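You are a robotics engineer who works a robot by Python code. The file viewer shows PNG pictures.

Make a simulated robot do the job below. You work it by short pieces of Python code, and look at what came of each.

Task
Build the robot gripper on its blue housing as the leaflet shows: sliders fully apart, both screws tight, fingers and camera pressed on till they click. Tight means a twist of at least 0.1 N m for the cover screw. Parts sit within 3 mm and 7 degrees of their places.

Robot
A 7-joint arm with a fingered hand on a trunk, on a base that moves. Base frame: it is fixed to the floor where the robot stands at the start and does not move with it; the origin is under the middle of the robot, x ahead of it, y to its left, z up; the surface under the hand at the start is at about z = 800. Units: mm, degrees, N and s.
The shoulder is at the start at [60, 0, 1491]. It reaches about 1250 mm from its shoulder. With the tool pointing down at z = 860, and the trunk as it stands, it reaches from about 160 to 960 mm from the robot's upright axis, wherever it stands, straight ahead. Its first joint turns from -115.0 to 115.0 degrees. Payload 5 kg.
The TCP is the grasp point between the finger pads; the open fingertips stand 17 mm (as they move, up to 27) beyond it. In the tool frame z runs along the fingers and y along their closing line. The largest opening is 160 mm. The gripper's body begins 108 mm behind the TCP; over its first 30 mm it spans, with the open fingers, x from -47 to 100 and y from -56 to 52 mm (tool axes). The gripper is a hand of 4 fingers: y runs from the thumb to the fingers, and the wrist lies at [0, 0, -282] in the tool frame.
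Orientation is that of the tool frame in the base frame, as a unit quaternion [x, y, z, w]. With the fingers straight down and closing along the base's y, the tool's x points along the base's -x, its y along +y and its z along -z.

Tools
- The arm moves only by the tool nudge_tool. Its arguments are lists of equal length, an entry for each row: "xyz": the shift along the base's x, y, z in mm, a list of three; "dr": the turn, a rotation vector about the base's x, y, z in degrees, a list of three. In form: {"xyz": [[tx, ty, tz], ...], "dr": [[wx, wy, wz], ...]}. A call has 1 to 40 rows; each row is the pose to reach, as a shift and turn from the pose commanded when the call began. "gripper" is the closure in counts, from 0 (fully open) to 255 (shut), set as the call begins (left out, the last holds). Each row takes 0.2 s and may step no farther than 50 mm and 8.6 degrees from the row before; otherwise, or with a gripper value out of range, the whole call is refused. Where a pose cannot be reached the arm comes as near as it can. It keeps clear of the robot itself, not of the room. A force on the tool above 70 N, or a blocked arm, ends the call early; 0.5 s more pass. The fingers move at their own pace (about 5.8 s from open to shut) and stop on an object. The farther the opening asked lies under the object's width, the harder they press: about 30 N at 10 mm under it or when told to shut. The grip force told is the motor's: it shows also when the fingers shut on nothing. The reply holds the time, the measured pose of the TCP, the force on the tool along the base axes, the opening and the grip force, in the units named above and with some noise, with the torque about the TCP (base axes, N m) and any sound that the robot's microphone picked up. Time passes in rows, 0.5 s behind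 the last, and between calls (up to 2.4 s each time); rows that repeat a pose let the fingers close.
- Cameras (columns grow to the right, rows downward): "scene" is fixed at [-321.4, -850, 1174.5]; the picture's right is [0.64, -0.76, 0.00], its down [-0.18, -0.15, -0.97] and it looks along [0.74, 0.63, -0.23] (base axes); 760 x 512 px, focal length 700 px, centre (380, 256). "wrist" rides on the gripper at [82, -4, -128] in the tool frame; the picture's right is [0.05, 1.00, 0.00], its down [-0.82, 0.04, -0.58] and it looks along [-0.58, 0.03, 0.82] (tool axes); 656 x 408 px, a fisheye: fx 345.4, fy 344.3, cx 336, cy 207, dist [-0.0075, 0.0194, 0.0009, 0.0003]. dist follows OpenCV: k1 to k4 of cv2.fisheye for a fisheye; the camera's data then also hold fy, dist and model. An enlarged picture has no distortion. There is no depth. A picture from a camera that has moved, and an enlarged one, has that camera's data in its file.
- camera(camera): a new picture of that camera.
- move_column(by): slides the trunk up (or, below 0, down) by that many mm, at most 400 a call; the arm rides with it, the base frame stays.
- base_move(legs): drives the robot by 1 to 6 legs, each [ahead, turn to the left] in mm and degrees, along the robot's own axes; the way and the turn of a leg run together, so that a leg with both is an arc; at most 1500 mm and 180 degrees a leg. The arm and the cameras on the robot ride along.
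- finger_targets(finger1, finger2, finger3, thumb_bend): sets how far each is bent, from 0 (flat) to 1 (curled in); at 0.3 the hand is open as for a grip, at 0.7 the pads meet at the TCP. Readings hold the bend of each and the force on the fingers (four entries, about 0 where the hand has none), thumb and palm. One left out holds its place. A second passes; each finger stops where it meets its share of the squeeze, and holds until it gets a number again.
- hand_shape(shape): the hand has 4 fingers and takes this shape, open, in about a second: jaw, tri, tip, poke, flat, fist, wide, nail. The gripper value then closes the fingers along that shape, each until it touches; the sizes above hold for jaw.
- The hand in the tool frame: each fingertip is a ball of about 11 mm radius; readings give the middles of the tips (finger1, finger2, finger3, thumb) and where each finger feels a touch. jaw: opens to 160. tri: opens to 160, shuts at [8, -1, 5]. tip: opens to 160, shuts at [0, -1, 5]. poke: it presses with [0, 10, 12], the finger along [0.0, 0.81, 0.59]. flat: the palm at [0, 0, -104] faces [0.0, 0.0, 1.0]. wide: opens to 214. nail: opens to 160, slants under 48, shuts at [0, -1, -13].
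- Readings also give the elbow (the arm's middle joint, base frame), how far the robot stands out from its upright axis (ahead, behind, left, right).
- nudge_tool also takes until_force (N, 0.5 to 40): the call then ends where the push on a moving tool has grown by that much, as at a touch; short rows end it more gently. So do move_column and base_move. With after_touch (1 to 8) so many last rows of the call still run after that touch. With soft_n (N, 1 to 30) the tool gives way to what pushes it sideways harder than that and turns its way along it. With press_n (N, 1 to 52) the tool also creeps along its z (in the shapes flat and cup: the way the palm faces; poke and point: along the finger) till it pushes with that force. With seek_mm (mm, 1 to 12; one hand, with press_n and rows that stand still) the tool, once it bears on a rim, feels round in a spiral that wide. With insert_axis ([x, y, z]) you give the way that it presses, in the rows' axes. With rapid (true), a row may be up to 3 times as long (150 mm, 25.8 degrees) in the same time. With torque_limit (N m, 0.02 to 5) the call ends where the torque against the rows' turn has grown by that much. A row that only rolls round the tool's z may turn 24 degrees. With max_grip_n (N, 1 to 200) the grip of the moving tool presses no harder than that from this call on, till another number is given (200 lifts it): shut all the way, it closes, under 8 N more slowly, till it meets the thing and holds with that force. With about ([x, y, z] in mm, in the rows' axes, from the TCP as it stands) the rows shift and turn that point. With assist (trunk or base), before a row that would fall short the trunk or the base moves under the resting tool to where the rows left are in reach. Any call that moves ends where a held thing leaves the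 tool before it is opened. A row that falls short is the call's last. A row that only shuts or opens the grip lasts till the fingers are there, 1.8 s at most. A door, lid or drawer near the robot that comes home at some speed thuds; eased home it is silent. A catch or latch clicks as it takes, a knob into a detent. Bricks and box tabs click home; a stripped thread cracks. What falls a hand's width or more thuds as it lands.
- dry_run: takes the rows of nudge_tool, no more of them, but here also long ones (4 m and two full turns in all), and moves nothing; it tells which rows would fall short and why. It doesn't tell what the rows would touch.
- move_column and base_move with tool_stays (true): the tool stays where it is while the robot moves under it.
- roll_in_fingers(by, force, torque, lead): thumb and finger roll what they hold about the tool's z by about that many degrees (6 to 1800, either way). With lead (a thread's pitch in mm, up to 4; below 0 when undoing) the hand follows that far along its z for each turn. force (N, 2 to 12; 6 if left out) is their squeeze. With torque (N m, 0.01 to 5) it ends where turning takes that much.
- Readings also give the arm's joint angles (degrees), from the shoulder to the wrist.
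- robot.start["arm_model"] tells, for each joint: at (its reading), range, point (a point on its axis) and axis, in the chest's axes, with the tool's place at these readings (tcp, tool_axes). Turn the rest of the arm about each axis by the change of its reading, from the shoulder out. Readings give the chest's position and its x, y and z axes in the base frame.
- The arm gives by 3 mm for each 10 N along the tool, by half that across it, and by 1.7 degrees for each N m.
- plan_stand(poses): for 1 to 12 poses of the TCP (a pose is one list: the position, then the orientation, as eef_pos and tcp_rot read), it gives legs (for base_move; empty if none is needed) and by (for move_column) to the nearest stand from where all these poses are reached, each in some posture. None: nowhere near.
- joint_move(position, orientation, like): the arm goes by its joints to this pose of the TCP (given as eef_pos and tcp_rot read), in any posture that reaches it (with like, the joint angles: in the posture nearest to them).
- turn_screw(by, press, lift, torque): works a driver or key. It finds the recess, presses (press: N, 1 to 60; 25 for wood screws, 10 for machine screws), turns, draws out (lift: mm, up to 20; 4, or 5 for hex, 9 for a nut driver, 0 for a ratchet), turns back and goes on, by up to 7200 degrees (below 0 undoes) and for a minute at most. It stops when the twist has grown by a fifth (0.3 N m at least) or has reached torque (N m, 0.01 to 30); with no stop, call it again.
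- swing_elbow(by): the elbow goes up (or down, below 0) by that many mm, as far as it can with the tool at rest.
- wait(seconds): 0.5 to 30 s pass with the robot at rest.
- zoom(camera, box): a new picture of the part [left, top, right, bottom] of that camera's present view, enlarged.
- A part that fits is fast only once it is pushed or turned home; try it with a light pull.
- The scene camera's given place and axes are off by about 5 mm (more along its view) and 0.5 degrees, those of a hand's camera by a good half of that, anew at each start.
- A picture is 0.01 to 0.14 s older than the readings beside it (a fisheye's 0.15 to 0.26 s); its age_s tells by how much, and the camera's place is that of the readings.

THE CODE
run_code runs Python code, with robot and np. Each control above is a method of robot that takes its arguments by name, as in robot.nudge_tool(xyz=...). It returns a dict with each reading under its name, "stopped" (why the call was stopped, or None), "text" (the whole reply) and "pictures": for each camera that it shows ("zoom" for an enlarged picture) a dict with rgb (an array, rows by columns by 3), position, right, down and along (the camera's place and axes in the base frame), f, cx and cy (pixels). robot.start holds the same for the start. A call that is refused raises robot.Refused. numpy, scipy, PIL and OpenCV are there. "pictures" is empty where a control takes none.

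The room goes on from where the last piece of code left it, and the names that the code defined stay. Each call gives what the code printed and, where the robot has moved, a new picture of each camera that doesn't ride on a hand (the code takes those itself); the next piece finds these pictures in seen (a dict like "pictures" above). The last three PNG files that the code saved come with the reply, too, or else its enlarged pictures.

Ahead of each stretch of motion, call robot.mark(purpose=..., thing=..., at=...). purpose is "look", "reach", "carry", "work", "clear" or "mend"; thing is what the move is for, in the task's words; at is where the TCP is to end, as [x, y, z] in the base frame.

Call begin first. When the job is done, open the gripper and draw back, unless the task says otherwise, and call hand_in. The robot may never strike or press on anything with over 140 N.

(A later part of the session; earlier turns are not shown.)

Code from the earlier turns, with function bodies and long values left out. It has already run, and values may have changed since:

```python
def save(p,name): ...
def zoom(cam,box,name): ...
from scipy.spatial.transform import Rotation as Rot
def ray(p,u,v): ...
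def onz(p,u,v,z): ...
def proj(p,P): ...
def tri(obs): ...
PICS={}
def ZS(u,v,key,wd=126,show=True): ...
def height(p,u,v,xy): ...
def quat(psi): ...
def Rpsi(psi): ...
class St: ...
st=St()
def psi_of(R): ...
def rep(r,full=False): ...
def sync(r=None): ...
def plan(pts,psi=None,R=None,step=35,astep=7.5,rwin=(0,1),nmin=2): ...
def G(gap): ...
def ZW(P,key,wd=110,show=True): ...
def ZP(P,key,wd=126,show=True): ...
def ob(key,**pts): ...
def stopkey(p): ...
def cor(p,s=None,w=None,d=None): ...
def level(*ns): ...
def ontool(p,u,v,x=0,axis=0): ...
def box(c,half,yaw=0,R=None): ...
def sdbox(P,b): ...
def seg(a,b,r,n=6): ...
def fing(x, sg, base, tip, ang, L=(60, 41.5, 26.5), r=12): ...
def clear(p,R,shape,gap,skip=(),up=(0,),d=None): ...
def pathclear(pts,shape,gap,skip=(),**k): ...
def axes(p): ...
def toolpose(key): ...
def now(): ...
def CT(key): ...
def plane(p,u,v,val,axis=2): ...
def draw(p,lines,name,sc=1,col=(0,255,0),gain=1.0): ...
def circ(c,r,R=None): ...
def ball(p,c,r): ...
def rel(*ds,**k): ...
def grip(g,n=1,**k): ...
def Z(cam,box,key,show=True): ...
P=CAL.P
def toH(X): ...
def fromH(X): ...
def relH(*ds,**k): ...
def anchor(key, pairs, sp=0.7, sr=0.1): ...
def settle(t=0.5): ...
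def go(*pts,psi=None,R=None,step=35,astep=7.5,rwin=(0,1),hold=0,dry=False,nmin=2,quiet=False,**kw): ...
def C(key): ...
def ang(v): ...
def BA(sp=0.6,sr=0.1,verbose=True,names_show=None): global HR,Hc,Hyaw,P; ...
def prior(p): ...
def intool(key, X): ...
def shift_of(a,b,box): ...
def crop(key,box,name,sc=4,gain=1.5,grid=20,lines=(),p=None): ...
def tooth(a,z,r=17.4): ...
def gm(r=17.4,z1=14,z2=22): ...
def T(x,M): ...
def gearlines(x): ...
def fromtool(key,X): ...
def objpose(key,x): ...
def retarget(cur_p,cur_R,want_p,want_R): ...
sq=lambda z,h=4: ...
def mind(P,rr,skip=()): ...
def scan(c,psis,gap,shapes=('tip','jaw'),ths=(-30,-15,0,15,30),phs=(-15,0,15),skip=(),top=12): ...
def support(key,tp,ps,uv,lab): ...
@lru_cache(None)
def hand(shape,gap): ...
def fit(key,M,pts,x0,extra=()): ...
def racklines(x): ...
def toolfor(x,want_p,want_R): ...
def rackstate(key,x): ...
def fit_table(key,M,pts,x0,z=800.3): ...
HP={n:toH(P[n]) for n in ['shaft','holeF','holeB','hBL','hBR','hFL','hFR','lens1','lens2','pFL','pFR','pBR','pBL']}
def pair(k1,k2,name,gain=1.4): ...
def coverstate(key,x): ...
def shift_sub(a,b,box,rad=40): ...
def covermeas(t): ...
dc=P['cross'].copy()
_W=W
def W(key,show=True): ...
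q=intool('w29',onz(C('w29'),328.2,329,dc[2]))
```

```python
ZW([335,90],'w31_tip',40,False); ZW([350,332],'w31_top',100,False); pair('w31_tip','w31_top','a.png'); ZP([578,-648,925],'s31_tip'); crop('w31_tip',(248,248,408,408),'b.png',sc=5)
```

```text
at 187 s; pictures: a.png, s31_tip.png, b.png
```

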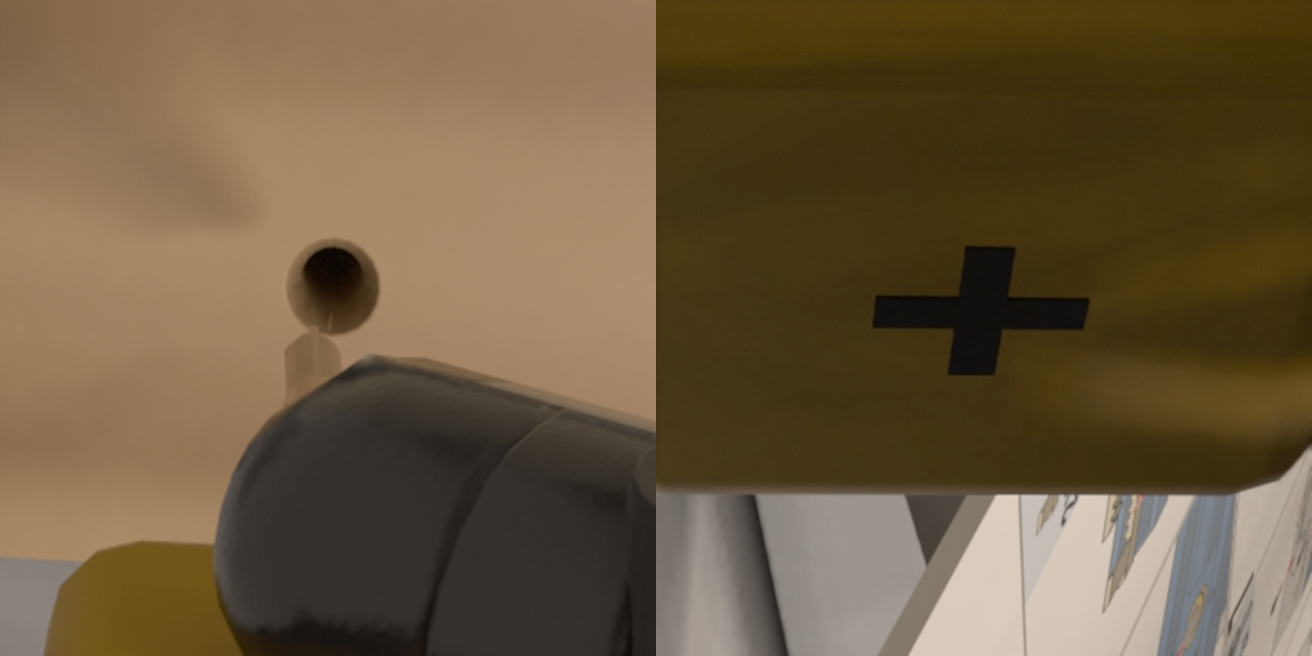

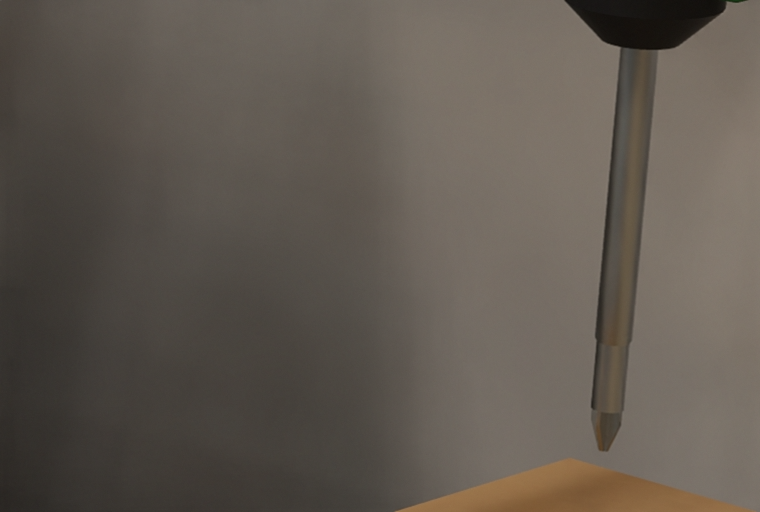

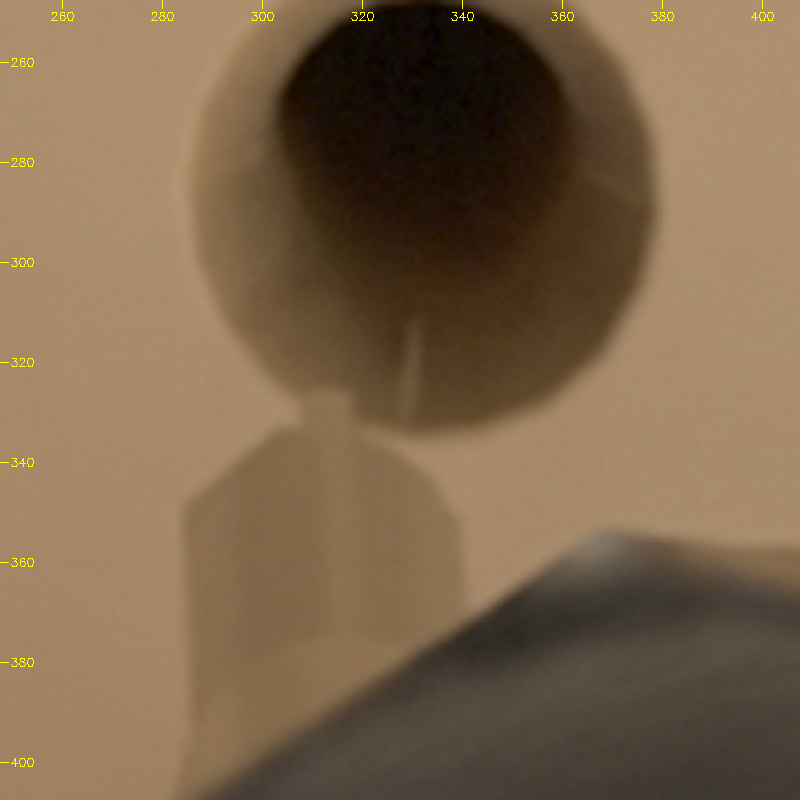

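```python
ob('w31_tip',bhole=(332.5,286.5)); ob('s31',bhole=(649,456)); ob('w28_driver',cross=(330.5,347),blkL=(542,205))
ZW([335,80],'w31_block',140,False)
BA(names_show=['bhole','cross','screw1','screw2'])
HP={n:toH(P[n]) for n in HP}
sh,e=tri([(C('w31_tip'),312.5,353),(C('s31_tip'),606.5,418)]); print(sh,e,intool('w31_tip',sh))
tip=height(C('s31_tip'),603.5,451,sh); print('tip',tip)
shT=intool('w31_tip',sh); topT=plane(CT('w31_top'),981.5-656,313,-72.6); print('top',topT)
axT=(shT-topT)/np.linalg.norm(shT-topT); tipT=shT+axT*(sh[2]-tip[2]); print(axT*57.3,tipT)
print(proj(C('s31_tip'),fromtool('w31_tip',[tipT,tipT-axT*24,tipT-axT*88])))
```

```text
scene [-5.48  6.04 -2.13  0.85 -0.24 -0.16] [1.39 1.61 1.29 0.09 0.07 0.05]
wrist [ 2.7   0.57  1.12 -0.22 -0.16  0.07] [0.45 0.55 0.93 0.07 0.09 0.08]
rms 0.5034755747014821 [('wI_house', 'hFR', array([ 2.8, -0.2]))]
[ 605.2  127.4 1278.2] [0.18 1.17 0.96 0.03 0.06 0.22]
[ 570.  -260.  1257.7] [-0.82  0.66 -0.55  0.06  0.01 -0.13]
[ 625.5  293.9 1297.9] [-0.12  0.01 -0.01  0.    0.03 -0.02]
[ 502.  -654.  1126.5] [ 0.41  1.21  1.57 -0.07 -0.12  0.14]
[ 502.6 -654.7  958.1] [-0.31  0.24  0.16  0.02  0.02  0.01]
[ 389.9 -411.1 1093.1] [ 0.05 -1.33 -0.06  0.02 -0.03  0.3 ]
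[ 307.  -210.4 1041.4] [ 0.61 -1.16  1.45 -0.01 -0.05 -0.08]
[ 296.4 -246.5 1063.7] [ 0.68  0.31  0.25 -0.01  0.02 -0.04]
[ 285.5 -347.6  988.4] [-0.25  0.36  0.14  0.03  0.02  0.01]
[ 338.2 -340.3  970.9] [ 0.23 -0.4  -0.25 -0.04 -0.02 -0.  ]
[ 305.3 -211.4 1024.4] [-0.14 -0.33 -0.24 -0.03  0.01  0.  ]
[ 289.  -205.6 1074.5] [-0.46  0.03  0.35  0.02  0.02  0.04]
[ 360.2 -244.1 1090. ] [-0.04  0.12 -0.54 -0.02 -0.03 -0.02]
[ 501.9 -646.5 1066.7] [ 0.07 -0.87 -0.67 -0.03 -0.01 -0.03]
[ 218.6  -74.2 1068.7] [ 0.22  0.08 -0.02 -0.01 -0.02 -0.01]
[ 559.7 -725.2 1165.2] [-0.03  0.19  0.05  0.03  0.    0.  ]
[ 559.4 -725.6 1192.8] [-0.05  0.17 -0.01  0.05 -0.01 -0.01]
bhole [ 575.44 -647.9   871.15] [0.93 0.73 1.09]
cross [ 578.65 -646.94 1027.03] [0.61 0.64 1.02]
screw1 [ 404.46 -335.46  822.71] [0.43 0.5  0.92]
screw2 [ 424.47 -363.05  822.58] [0.44 0.5  0.92]
H [ 316.93 -129.37  889.7 ] -9.040520484851044
[ 577.33 -648.82  899.09] [0.07, 0.07] [  2.1   -0.92 138.42]
tip [ 577.35 -648.91  892.08]
top [ -1.74   6.36 -72.6 ]
[ 1.04 -1.97 57.26] [  2.23  -1.16 145.42]
[[604.36 450.91]
 [613.05 338.24]
 [636.74  30.85]]
at 187 s; pictures: 517_zoom.png
```

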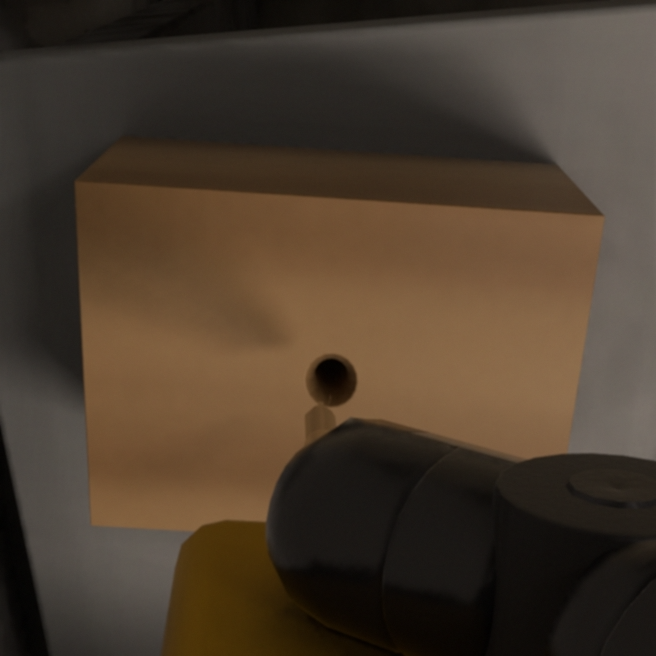

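```python
axT=np.array([0.45,-2.0,57.26]); axT/=np.linalg.norm(axT); tipT=shT+axT*7
_hand=hand
def hand(shape,gap):
    if shape=='drv': return np.vstack([_hand('jaw',40),np.array(seg([0,4,-60],[0,2,50],28,8)+seg([1,1,60],tipT+[0,0,0],4,12))])
    return _hand(shape,gap)
def drvR(psi): return Rpsi(psi)*Rot.align_vectors([[0,0,1]],[axT])[0]
RD=drvR(-286); off=fromtool('w31_tip',[0,0,0])-st.p; print(off)
tp=P['screw2']+[0,0,9]-RD.apply(tipT)-[0.4,-0.8,-0.4]
pts=[[550,-635,1068],[470,-570,1090],[425,-450,1088],[422,-372,1030],tp]
print(tp,pathclear(pts,'drv',0,skip=('driver','bar'),R=RD))
robot.mark(purpose='reach',thing='screw',at=[float(v) for v in np.round(tp)])
r=go(*pts,R=RD,step=22)
settle(); ZW([335,90],'w32_tip',40,False); ZW([350,332],'w32_top',100,False); pair('w32_tip','w32_top','a.png'); ZP(P['screw2']+[0,0,35],'s32'); ZW([335,90],'w32_tray',140)
print(shift_sub('w31_top','w32_top',(200,235,445,390)))
```

```text
[-0.43  0.12 -0.5 ]
[ 428.11 -362.36  977.36] [('block', 20), ('wall', 28), ('f2', 28), ('leaflet', 60)]
t 192.6 pos [428.8, -363.1, 979.0] cmd [ 428.11 -362.36  977.36] psi -285.8 zax [-0.027, 0.019, -0.999] F [0.2, -0.6, -3.4] T [-0.02, -0.01, -0.01] gap 21.9 grip 30.2 ff [5.5, 18.0, 4.6, 0.0, 22.3, 0.0] stop None {'touch': [[20.8, 22.4, -10.9], [0.2, 24.8, 6.6], [-20.9, 22.4, -11.1], [0.4, -17.4, 2.5]], "joints allow a turn about the tool's z of": [90.0, -260.0]}
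t 193.1 pos [429.0, -363.0, 979.2] cmd [ 428.11 -362.36  977.36] psi -285.8 zax [-0.027, 0.019, -0.999] F [0.4, 0.2, -2.9] T [0.01, -0.01, 0.02] gap 21.9 grip 30.6 ff [5.5, 18.0, 4.6, 0.1, 22.1, 0.1] stop None {'mean force': [0.28, -0.13, -2.89], 'touch': [[21.8, 23.4, -11.4], [-0.3, 24.7, 5.9], [-20.3, 22.2, -11.3], [0.0, -17.0, 3.3]]}
[4.41 2.69]
at 193 s; pictures: scene, a.png, s32.png, w32_tray.png
```

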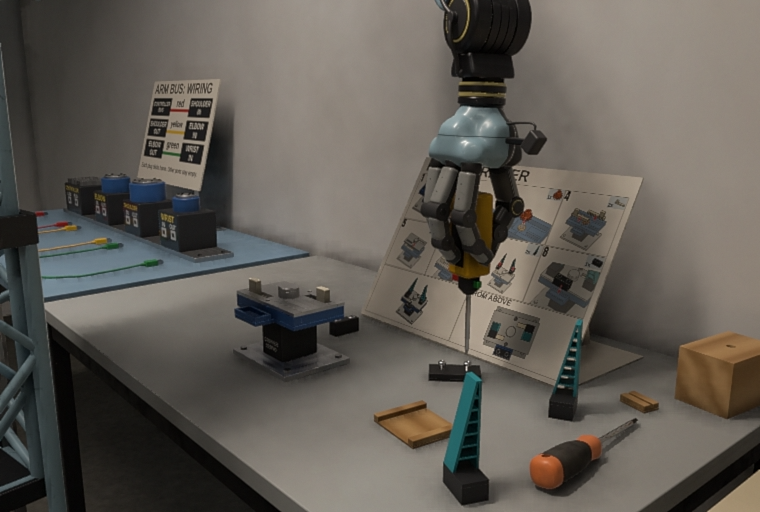

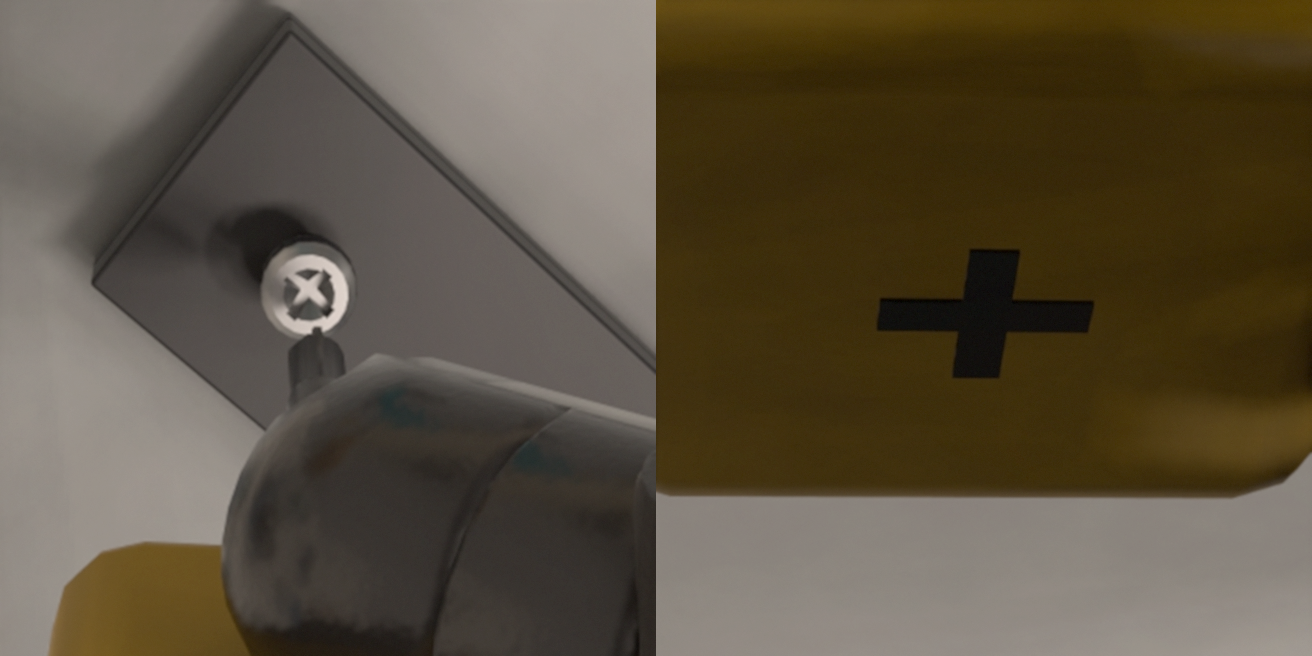

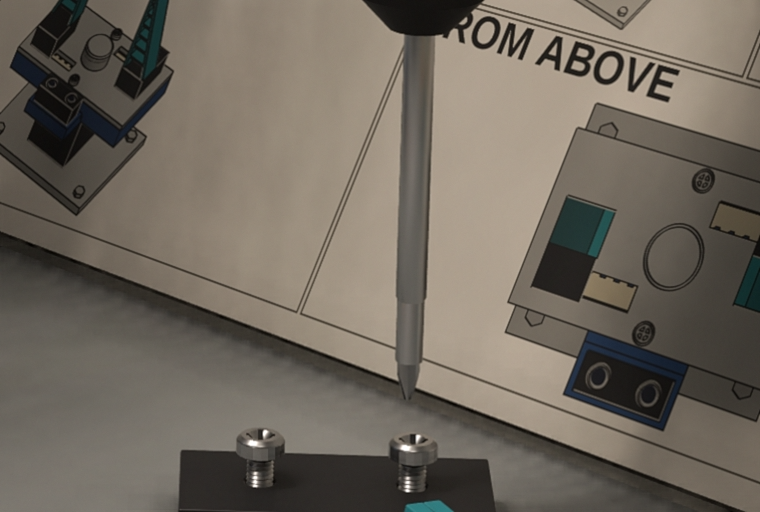

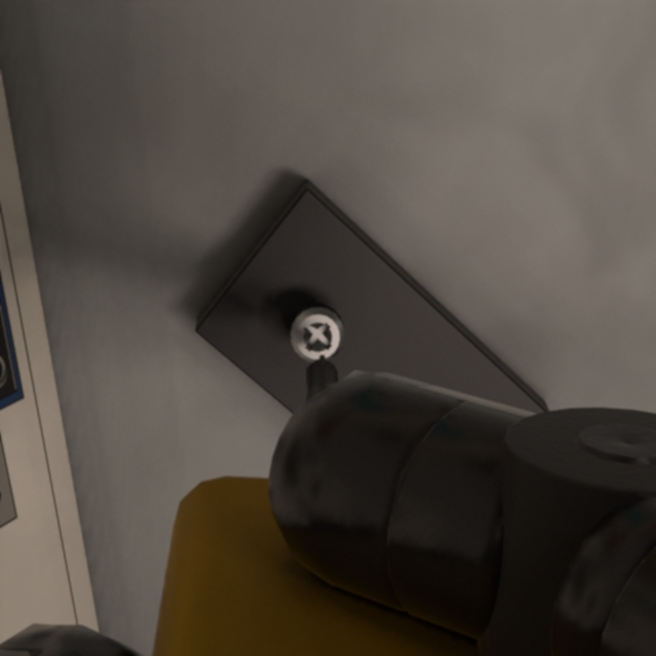

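```python
def anchorB(key,pairs): anchor(key,[(k,uv,toH(X)) for k,uv,X in pairs])
anchorB('w32_tip',[('w32_tip',(309,294),P['screw2']),('w32_tip',(92,284),P['trayB']),('w32_tip',(290,31),P['trayC'])])
print(proj(C('s32'),P['screw2']))
sh,e=tri([(C('w32_tip'),316.5,354),(C('s32'),408.5,371)]); print(sh-P['screw2']-[0,0,7],e,intool('w32_tip',sh)); print(height(C('s32'),419.5,40,sh)-sh)
```

```text
anchor [ 0.01 -0.15 -0.25 -0.03  0.01 -0.06] res [-0.3 -0.1 -0.5 -0.8  0.8  0.8]
[[413.75 440.32]]
[-0.11  1.86  8.92] [0.05, 0.05] [  1.73  -0.45 139.55]
[ 0.07 -0.12 76.65]
at 193 s; pictures: none, as the robot has not moved
```

```python
r=rel([0.1,-1.5,-3.5],nmin=1); settle(); ZW([335,90],'w33_tip',40,False); ZP(P['screw2']+[0,0,35],'s33',show=False)
a=shift_sub('w32_tip','w33_tip',(262,240,356,305)); b=shift_sub('s32','s33',(397,285,424,385)); print(a,b)
anchorB('w33_tip',[('w33_tip',np.array((309,294))+a,P['screw2'])])
sh,e=tri([(C('w33_tip'),316.5,354),(C('s33'),408.5+b[0],371+b[1])]); d=sh-P['screw2']-[0,0,7]; print(d,e)
if np.hypot(*d[:2])<1.2 and max(e)<0.4:
    robot.mark(purpose='work',thing='screw',at=[float(v) for v in np.round(st.p+[0,0,12])])
    before=np.array(st.last['eef_pos'])
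    r=robot.turn_screw(by=360,press=7,lift=20); rep(r,True)
    ZW([335,90],'w34_tip',40); ZP(P['screw2']+[0,0,35],'s34')
```

```text
t 193.6 pos [427.9, -365.7, 975.0] cmd [ 428.21 -363.86  973.86] psi -285.8 zax [-0.03, 0.02, -0.999] F [-0.4, -0.3, -3.3] T [0.0, 0.0, 0.0] gap 21.9 grip 29.8 ff [5.6, 18.0, 4.6, 0.1, 22.1, 0.0] stop None {'touch': [[21.3, 23.5, -10.7], [-0.4, 24.7, 5.6], [-20.8, 21.6, -11.4], [0.5, -16.6, 2.5]], "joints allow a turn about the tool's z of": [90.0, -260.0]}
t 194.1 pos [428.0, -365.4, 975.2] cmd [ 428.21 -363.86  973.86] psi -285.8 zax [-0.029, 0.018, -0.999] F [-0.6, 1.0, -3.9] T [-0.05, 0.0, 0.01] gap 21.9 grip 30.2 ff [5.4, 18.0, 4.7, 0.1, 22.2, 0.1] stop None {'mean force': [-0.17, -0.41, -3.38], 'touch': [[20.5, 23.7, -10.5], [0.7, 25.0, 5.9], [-21.4, 21.6, -10.3], [0.5, -16.6, 3.5]]}
[ 4.4  21.09] [5.89 6.7 ]
anchor [ 0.48  0.35  0.12  0.04 -0.05 -0.01] res [-0.1  0.1]
[-0.19 -0.02  7.76] [0.25, 0.25]
time: 278.7
eef_pos: [426.7, -366.8, 967.0]
tcp_rot: [-0.603, 0.797, 0.016, -0.001]
wrist_force: [-0.5, -0.4, -3.7]
torque: [0.02, 0.01, 0.0]
finger_gap: 23.5
grasp_force: 30.4
shape: jaw
bend: [0.73, 0.59, 0.74, 0.62]
finger forces: [8.9, 13.7, 7.7, 0.1, 23.4, 0.0]
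fingertips: [[29.6, 1.9, 3.6], [0.4, 33.5, 6.1], [-29.1, 0.7, 1.8], [-0.3, -26.3, 2.8]]
touch: [[20.9, 22.9, -12.1], [0.4, 25.2, 6.1], [-21.0, 22.2, -11.7], [-0.3, -16.8, 3.4]]
joint angles: [29.5, 61.9, -17.4, 116.2, 72.9, 16.3, 85.2]
elbow: [453.7, -236.9, 1689.5]
trunk travel left (down, up): [-846.0, 144.0]
robot x, y, heading: [-1.2, -0.5, -0.1]
stands out: [543.0, 310.0, 350.0, 478.0]
chest position: [0.8, 0.2, 1491.7]
chest axes: [[1.0, 0.0, -0.0002], [0.0, 1.0, 0.0002], [0.0002, -0.0002, 1.0]]
turned: 0.0
stopped: the bit has found no recess
at 279 s; pictures: scene, w34_tip.png, s34.png
```

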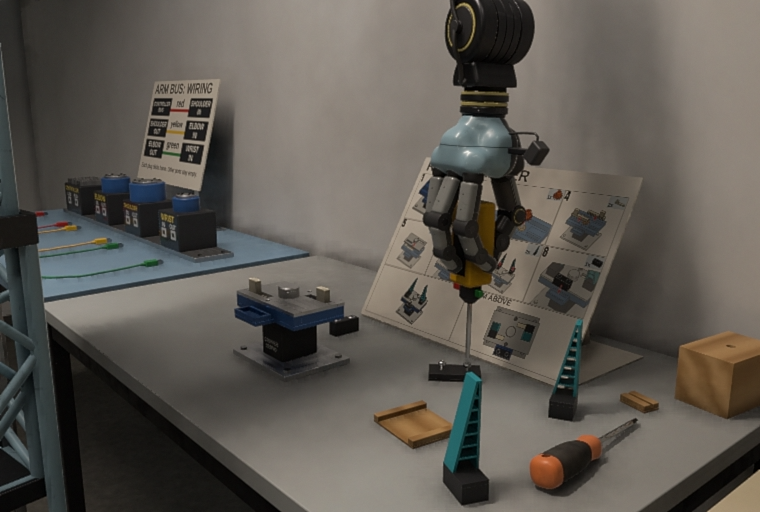

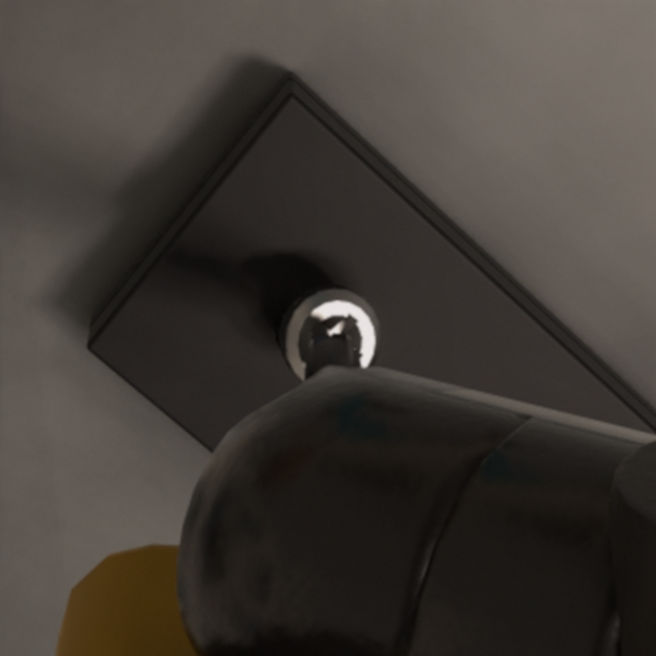

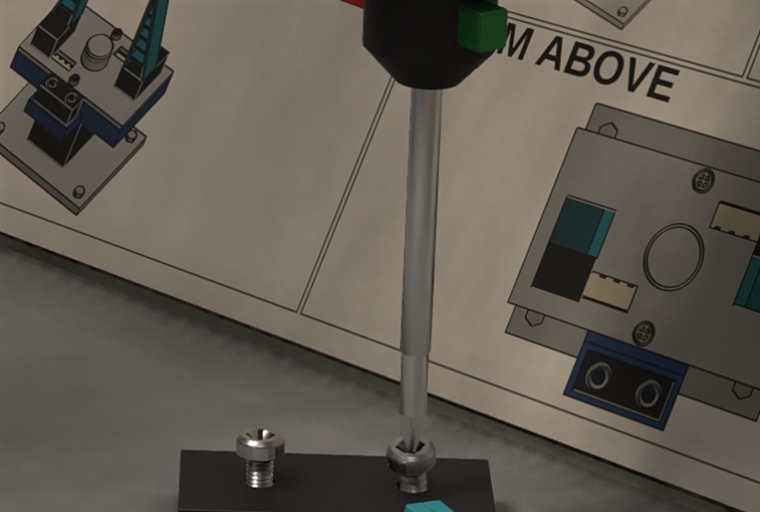

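```python
crop('s34',(340,370,490,512),'a.png',sc=6); crop('w34_tip',(250,260,410,400),'b.png',sc=6); ZW([350,332],'w34_top',100); print(shift_sub('w32_top','w34_top',(200,235,445,390)))
print(psi_of(Rot.from_quat(st.last['tcp_rot'])),toolpose('w34_tip')[0],psi_of(toolpose('w34_tip')[1]),toolpose('w34_tip')[1].as_matrix()[:,2]*57.3)
```

```text
[-10.3   5.8]
-285.76505530504227 [ 425.49 -367.21  966.91] -285.7757371284495 [ -1.35   1.34 -57.27]
at 279 s; pictures: a.png, b.png, w34_top.png
```

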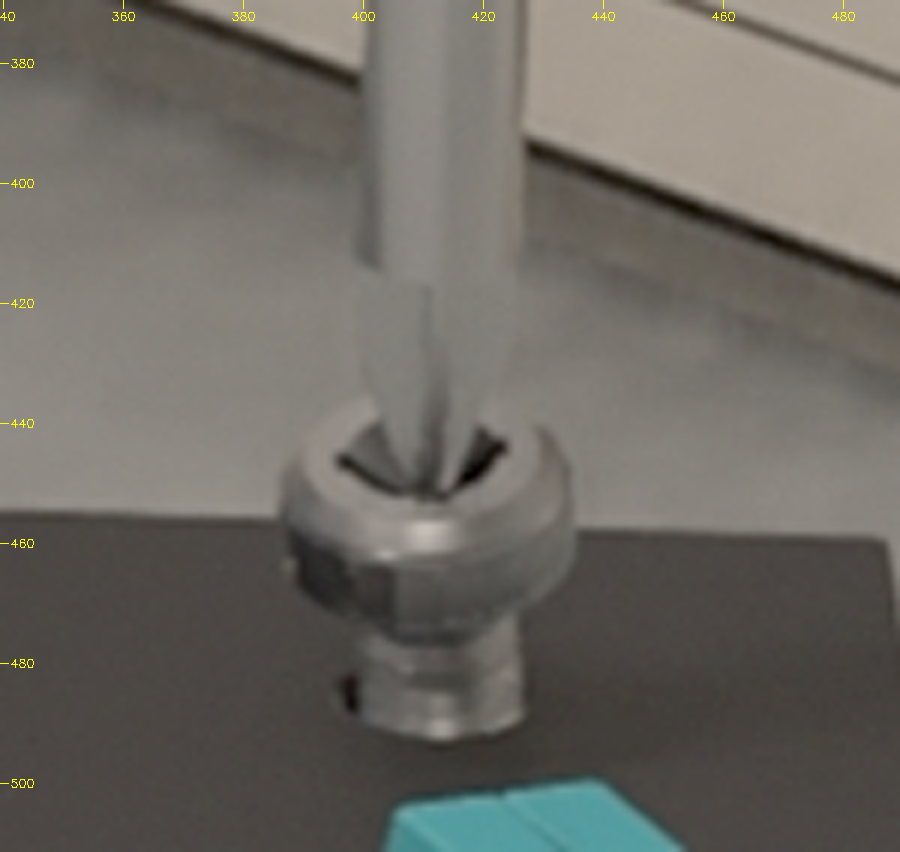

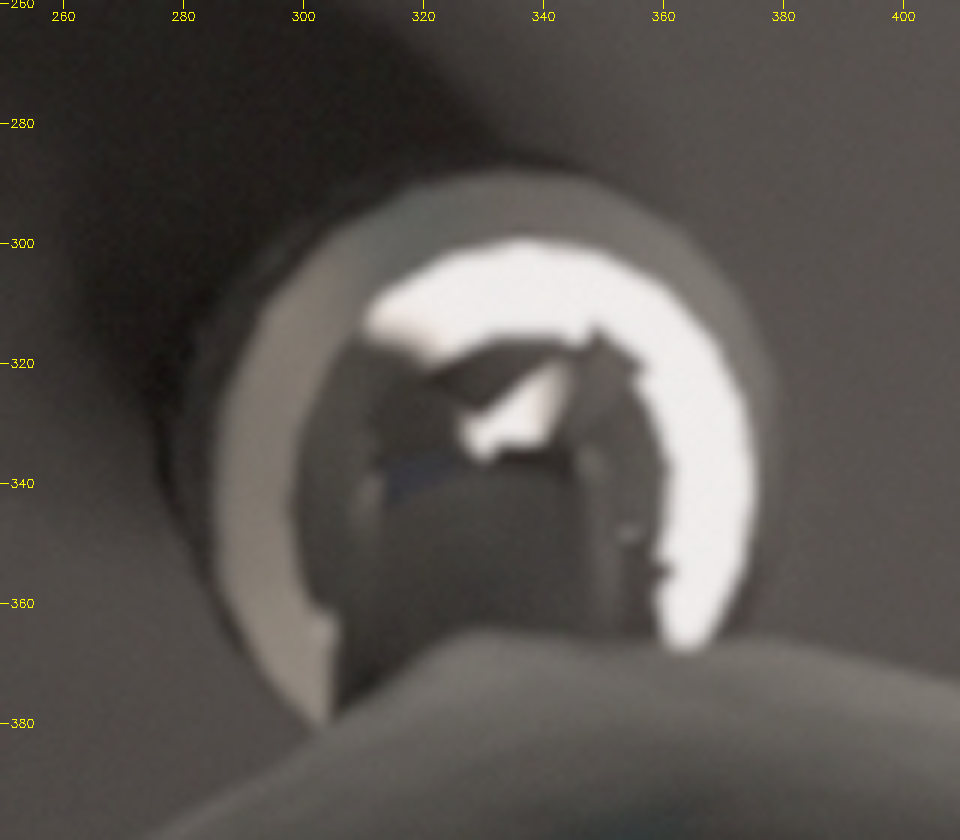

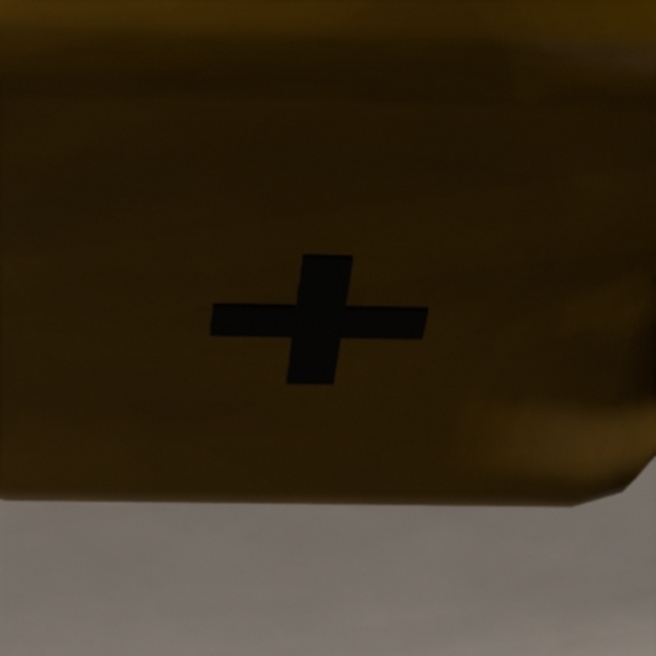

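```python
st.p=np.array(st.last['eef_pos'])*0.5+toolpose('w34_tip')[0]*0.5-[0.2,-0.8,0.5]
for k in ('w34_tip','w34_top'): PICS[k]['cmd']=st.p.copy()
anchorB('w34_tip',[('w34_tip',(88,347),P['trayB']),('w34_tip',(292,92),P['trayC'])])
hd,e=tri([(C('w34_tip'),336.5,340),(C('s34'),409.5,445.5)]); print('head',hd-P['screw2'],e)
sh,e=tri([(C('w34_tip'),333.5,352),(C('s34'),413,422)]); print('tip',sh-P['screw2']-[0,0,7],e,intool('w34_tip',sh)); print(height(C('s34'),427,92,sh)-sh)
topT=plane(CT('w34_top'),319.5,321,-72.2); print(topT,(fromtool('w34_tip',topT)-sh))
```

```text
anchor [ 0.41  0.32 -0.16  0.02 -0.03 -0.05] res [-0.3 -0.8  0.2  0.8]
head [-3.45 -1.33  0.04] [0.2, 0.2]
tip [-3.11 -1.87 -1.38] [0.22, 0.22] [  2.18   1.45 138.56]
[ 0.33 -0.51 76.52]
[ -3.02   6.17 -72.2 ] [  1.68   1.32 210.89]
at 279 s; pictures: none, as the robot has not moved
```

```python
print(st.p, st.R, tipT, axT)
ZP(P['screw2']+np.array([0,0,5]),'s_a',24,True)
ZW([335,90],'w_a',40,True)
```

```text
[ 425.9  -366.21  966.46] Rotation.from_matrix(array([[-0.28, -0.96, -0.03],
                            [-0.96,  0.28,  0.02],
                            [-0.01,  0.03, -1.  ]])) [  2.15  -1.16 145.41] [ 0.01 -0.03  1.  ]
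at 279 s; pictures: s_a.png, w_a.png
```

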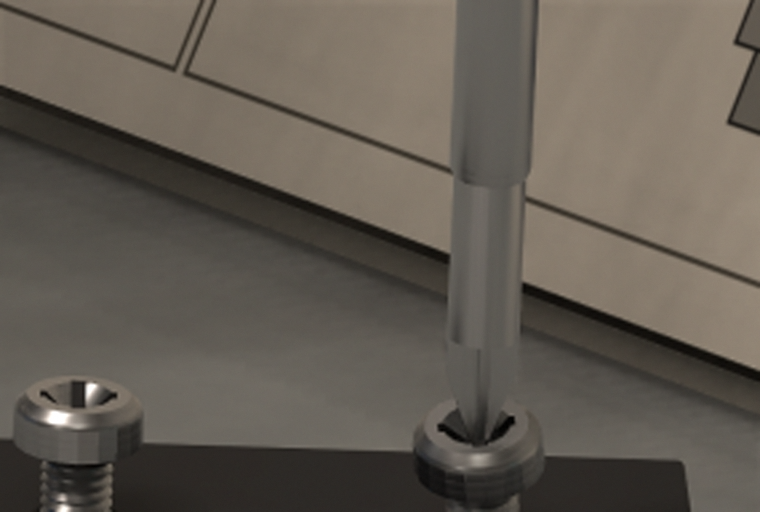

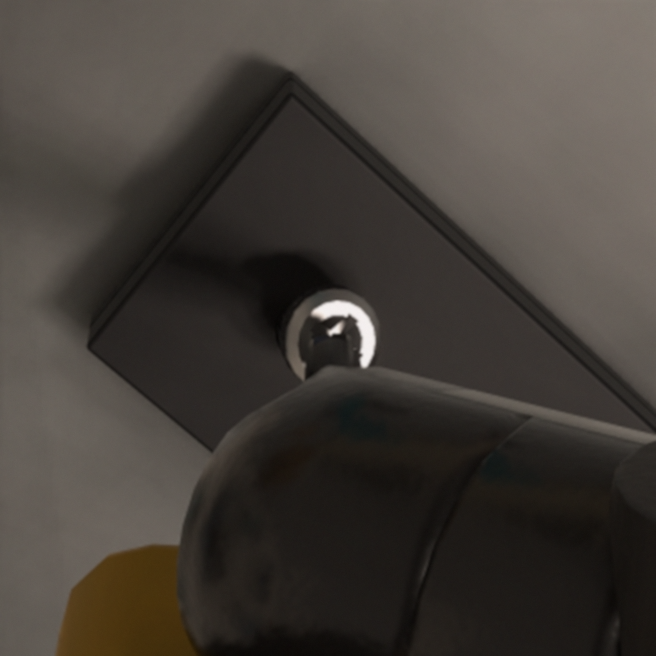

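```python
ZP(st.p+np.array([0,0,-30]),'s_b',260,True)
W('w_b')
ZP(P['screw2']+np.array([0,0,-4]),'s_c',40,True)
print(st.last['text'])
```

```text
time: 278.7
eef_pos: [426.7, -366.8, 967.0]
tcp_rot: [-0.603, 0.797, 0.016, -0.001]
wrist_force: [-0.5, -0.4, -3.7]
torque: [0.02, 0.01, 0.0]
finger_gap: 23.5
grasp_force: 30.4
shape: jaw
bend: [0.73, 0.59, 0.74, 0.62]
finger forces: [8.9, 13.7, 7.7, 0.1, 23.4, 0.0]
fingertips: [[29.6, 1.9, 3.6], [0.4, 33.5, 6.1], [-29.1, 0.7, 1.8], [-0.3, -26.3, 2.8]]
touch: [[20.9, 22.9, -12.1], [0.4, 25.2, 6.1], [-21.0, 22.2, -11.7], [-0.3, -16.8, 3.4]]
joint angles: [29.5, 61.9, -17.4, 116.2, 72.9, 16.3, 85.2]
elbow: [453.7, -236.9, 1689.5]
trunk travel left (down, up): [-846.0, 144.0]
robot x, y, heading: [-1.2, -0.5, -0.1]
stands out: [543.0, 310.0, 350.0, 478.0]
chest position: [0.8, 0.2, 1491.7]
chest axes: [[1.0, 0.0, -0.0002], [0.0, 1.0, 0.0002], [0.0002, -0.0002, 1.0]]
turned: 0.0
stopped: the bit has found no recess
at 279 s; pictures: s_b.png, w_b.png, s_c.png
```

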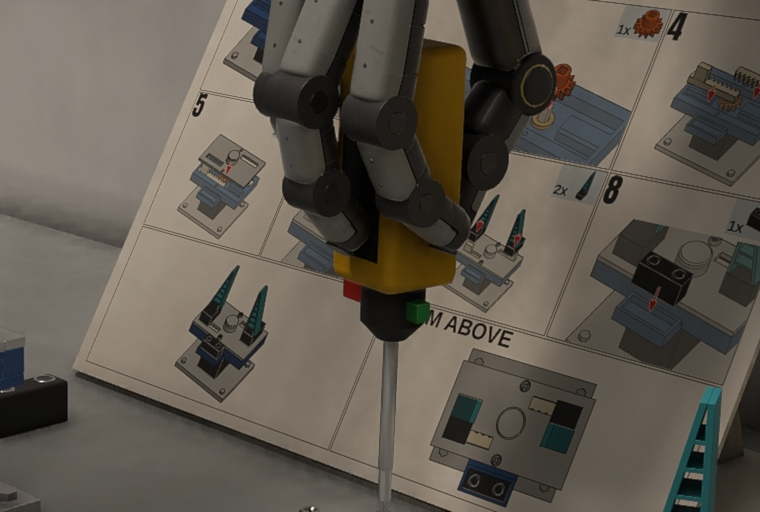

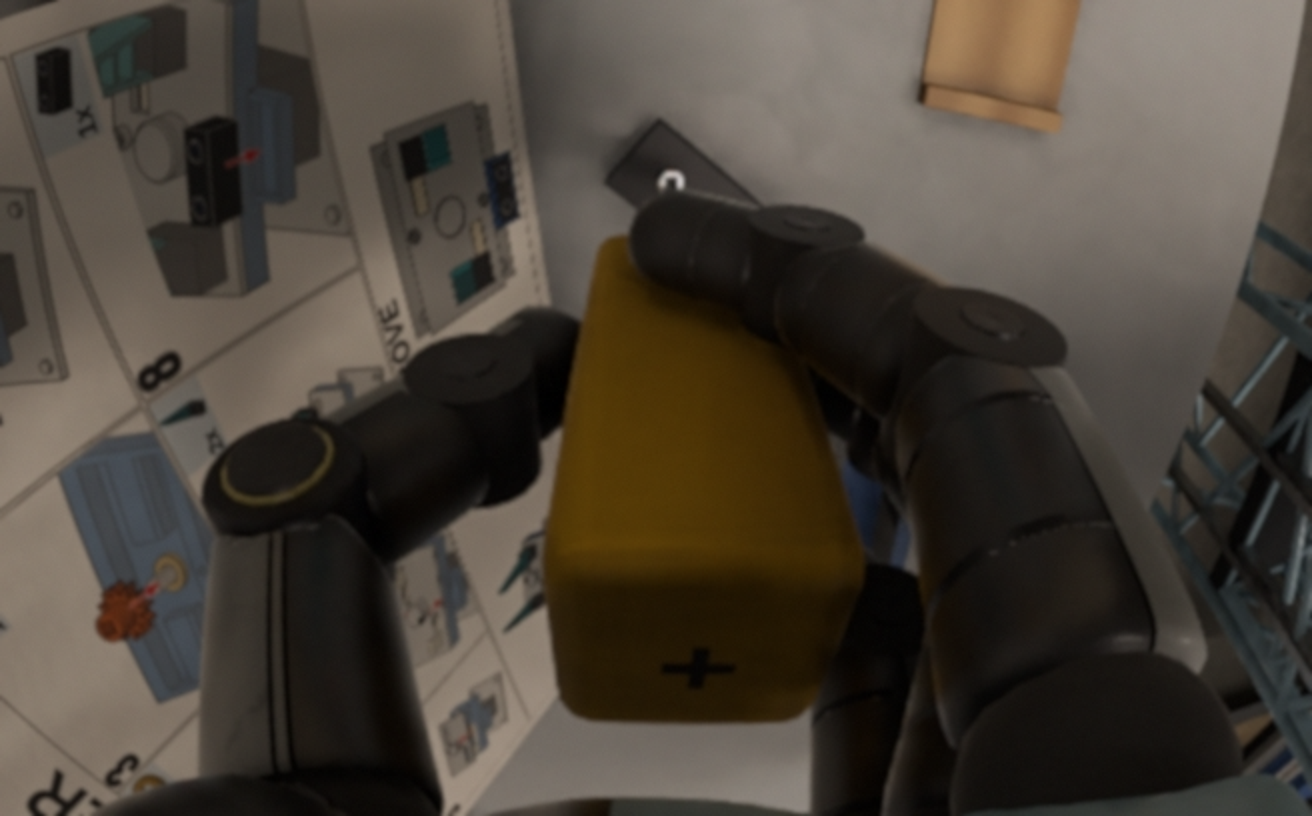

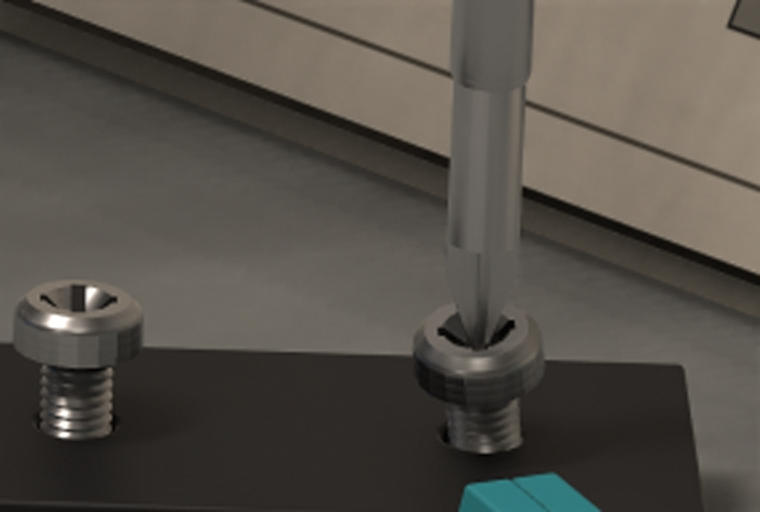

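```python
robot.mark(purpose='mend',thing='screw',at=[429.0,-364.3,963.0])
rel([3.1,1.8,-0.3],step=1.2)
settle()
ZP(P['screw2']+np.array([0,0,-4]),'s_d',40,True)
ZW([335,90],'w_d',40,True)
```

```text
t 280.0 pos [430.4, -366.4, 967.6] cmd [ 429.   -364.41  966.16] psi -285.8 zax [-0.021, 0.024, -0.999] F [0.2, -0.6, -2.8] T [0.0, -0.01, -0.02] gap 23.5 grip 30.2 ff [8.8, 13.7, 7.8, 0.0, 23.5, 0.1] stop None {'touch': [[20.7, 22.7, -12.0], [-0.2, 25.7, 6.1], [-21.2, 21.9, -12.3], [0.3, -17.0, 2.7]], "joints allow a turn about the tool's z of": [90.0, -360.0]}
t 280.5 pos [430.3, -366.4, 967.6] cmd [ 429.   -364.41  966.16] psi -285.8 zax [-0.021, 0.024, -0.999] F [0.3, 0.0, -3.4] T [0.0, 0.01, 0.0] gap 23.5 grip 29.6 ff [8.8, 13.7, 7.8, 0.1, 23.4, 0.0] stop None {'mean force': [-0.12, 0.18, -3.21], 'touch': [[21.3, 22.7, -11.6], [0.6, 24.6, 5.6], [-20.7, 22.2, -12.0], [-0.2, -17.2, 3.0]]}
at 281 s; pictures: scene, s_d.png, w_d.png
```

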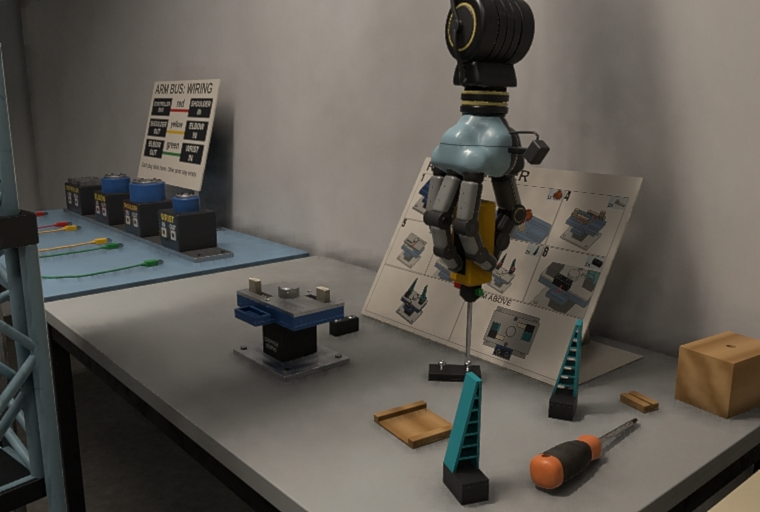

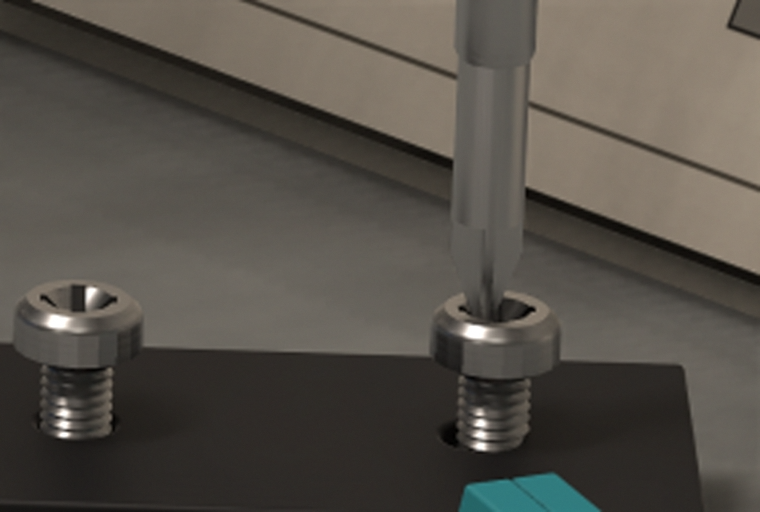

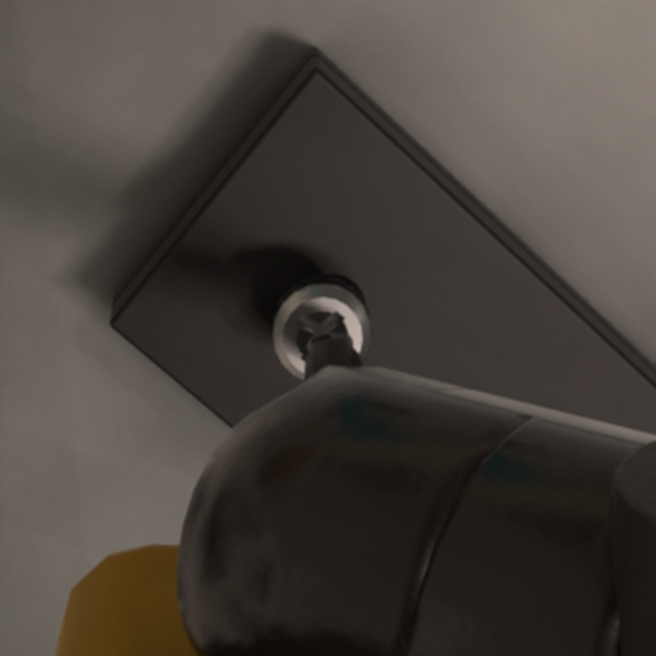

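```python
crop('w_d',[260,265,390,395],'c1.png',6,1.8)
crop('s_d',[410,190,590,400],'c2.png',4,1.6)
```

```text
at 281 s; pictures: c1.png, c2.png
```

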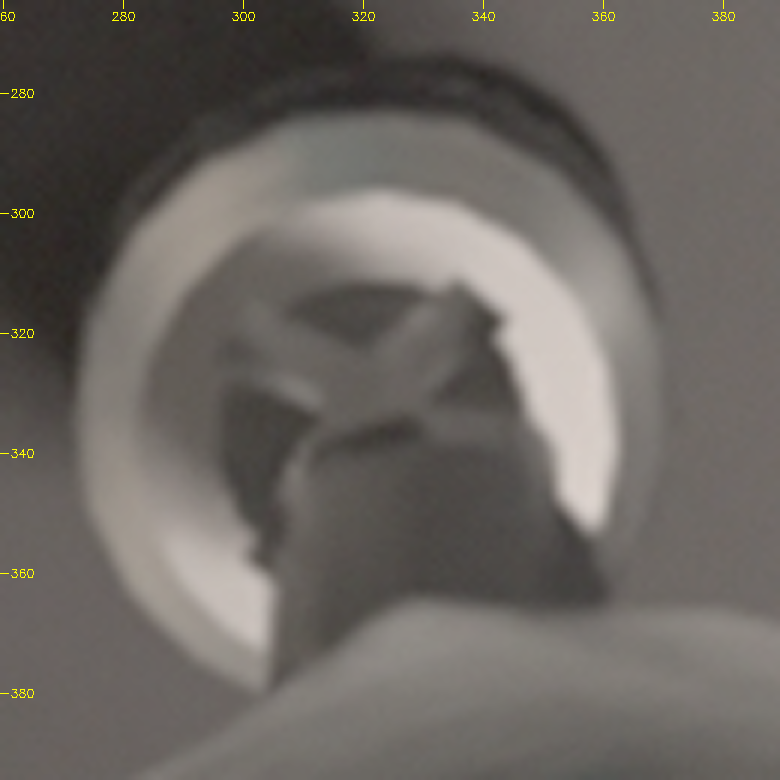

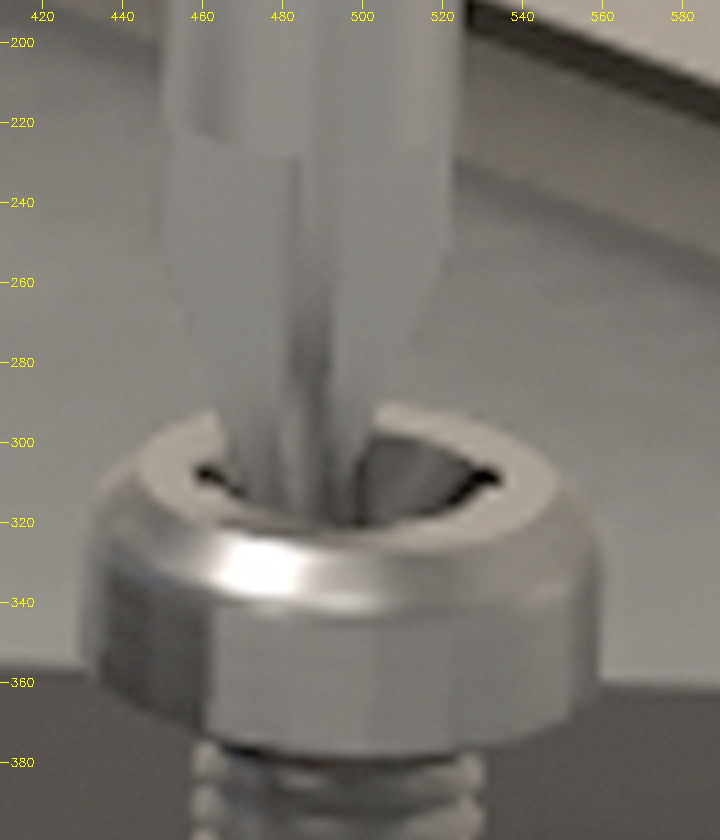

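```python
hd,e=tri([(C('s_d'),496,309),(C('w_d'),322.5,336)]); print(hd,e)
sh,e=tri([(C('s_d'),487.5,222),(C('w_d'),329,361)]); print(sh,e, intool('w_d',sh))
print(P['screw2'], sh-hd)
```

```text
[ 425.35 -363.79  822.8 ] [0.29, 0.29]
[ 424.81 -363.24  830.51] [0.48, 0.48] [  1.49   1.16 136.8 ]
[ 424.47 -363.05  822.58] [-0.54  0.55  7.71]
at 281 s; pictures: none, as the robot has not moved
```

```python
robot.mark(purpose='reach',thing='screw',at=[429.0,-364.4,961.0])
r=rel([0,0,-6],step=0.6,until_force=4)
settle()
ZP(P['screw2']+np.array([0,0,-4]),'s_e',40,True)
ZW([335,90],'w_e',40,True)
```

```text
t 282.8 pos [430.4, -366.1, 965.7] cmd [ 429.   -364.41  965.7 ] psi -285.8 zax [-0.021, 0.024, -0.999] F [0.1, -1.1, -2.4] T [0.01, -0.03, 0.01] gap 23.5 grip 30.2 ff [8.8, 13.7, 7.8, 0.1, 23.6, 0.1] stop stopped in row 9: the force on the tool changed by as much as was asked; the commanded pose now lies on the row's line, as far along as the tool got {'touch': [[22.2, 23.3, -12.2], [0.1, 24.6, 6.3], [-21.5, 21.9, -11.6], [-0.2, -16.9, 3.4]], "joints allow a turn about the tool's z of": [90.0, -360.0], 'stopped in row 9': "the force on the tool changed by as much as was asked; the commanded pose now lies on the row's line, as far along as the tool got"}
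t 283.3 pos [430.5, -366.2, 965.7] cmd [ 429.   -364.41  965.7 ] psi -285.8 zax [-0.021, 0.024, -0.999] F [-0.6, 0.8, -2.7] T [-0.01, -0.02, -0.02] gap 23.5 grip 30.0 ff [8.8, 13.6, 7.9, 0.0, 23.6, 0.0] stop None {'mean force': [0.2, 0.09, -2.37], 'touch': [[20.2, 23.6, -11.6], [0.0, 24.4, 5.6], [-20.2, 21.6, -11.5], [-0.2, -16.7, 4.3]]}
at 283 s; pictures: scene, s_e.png, w_e.png
```

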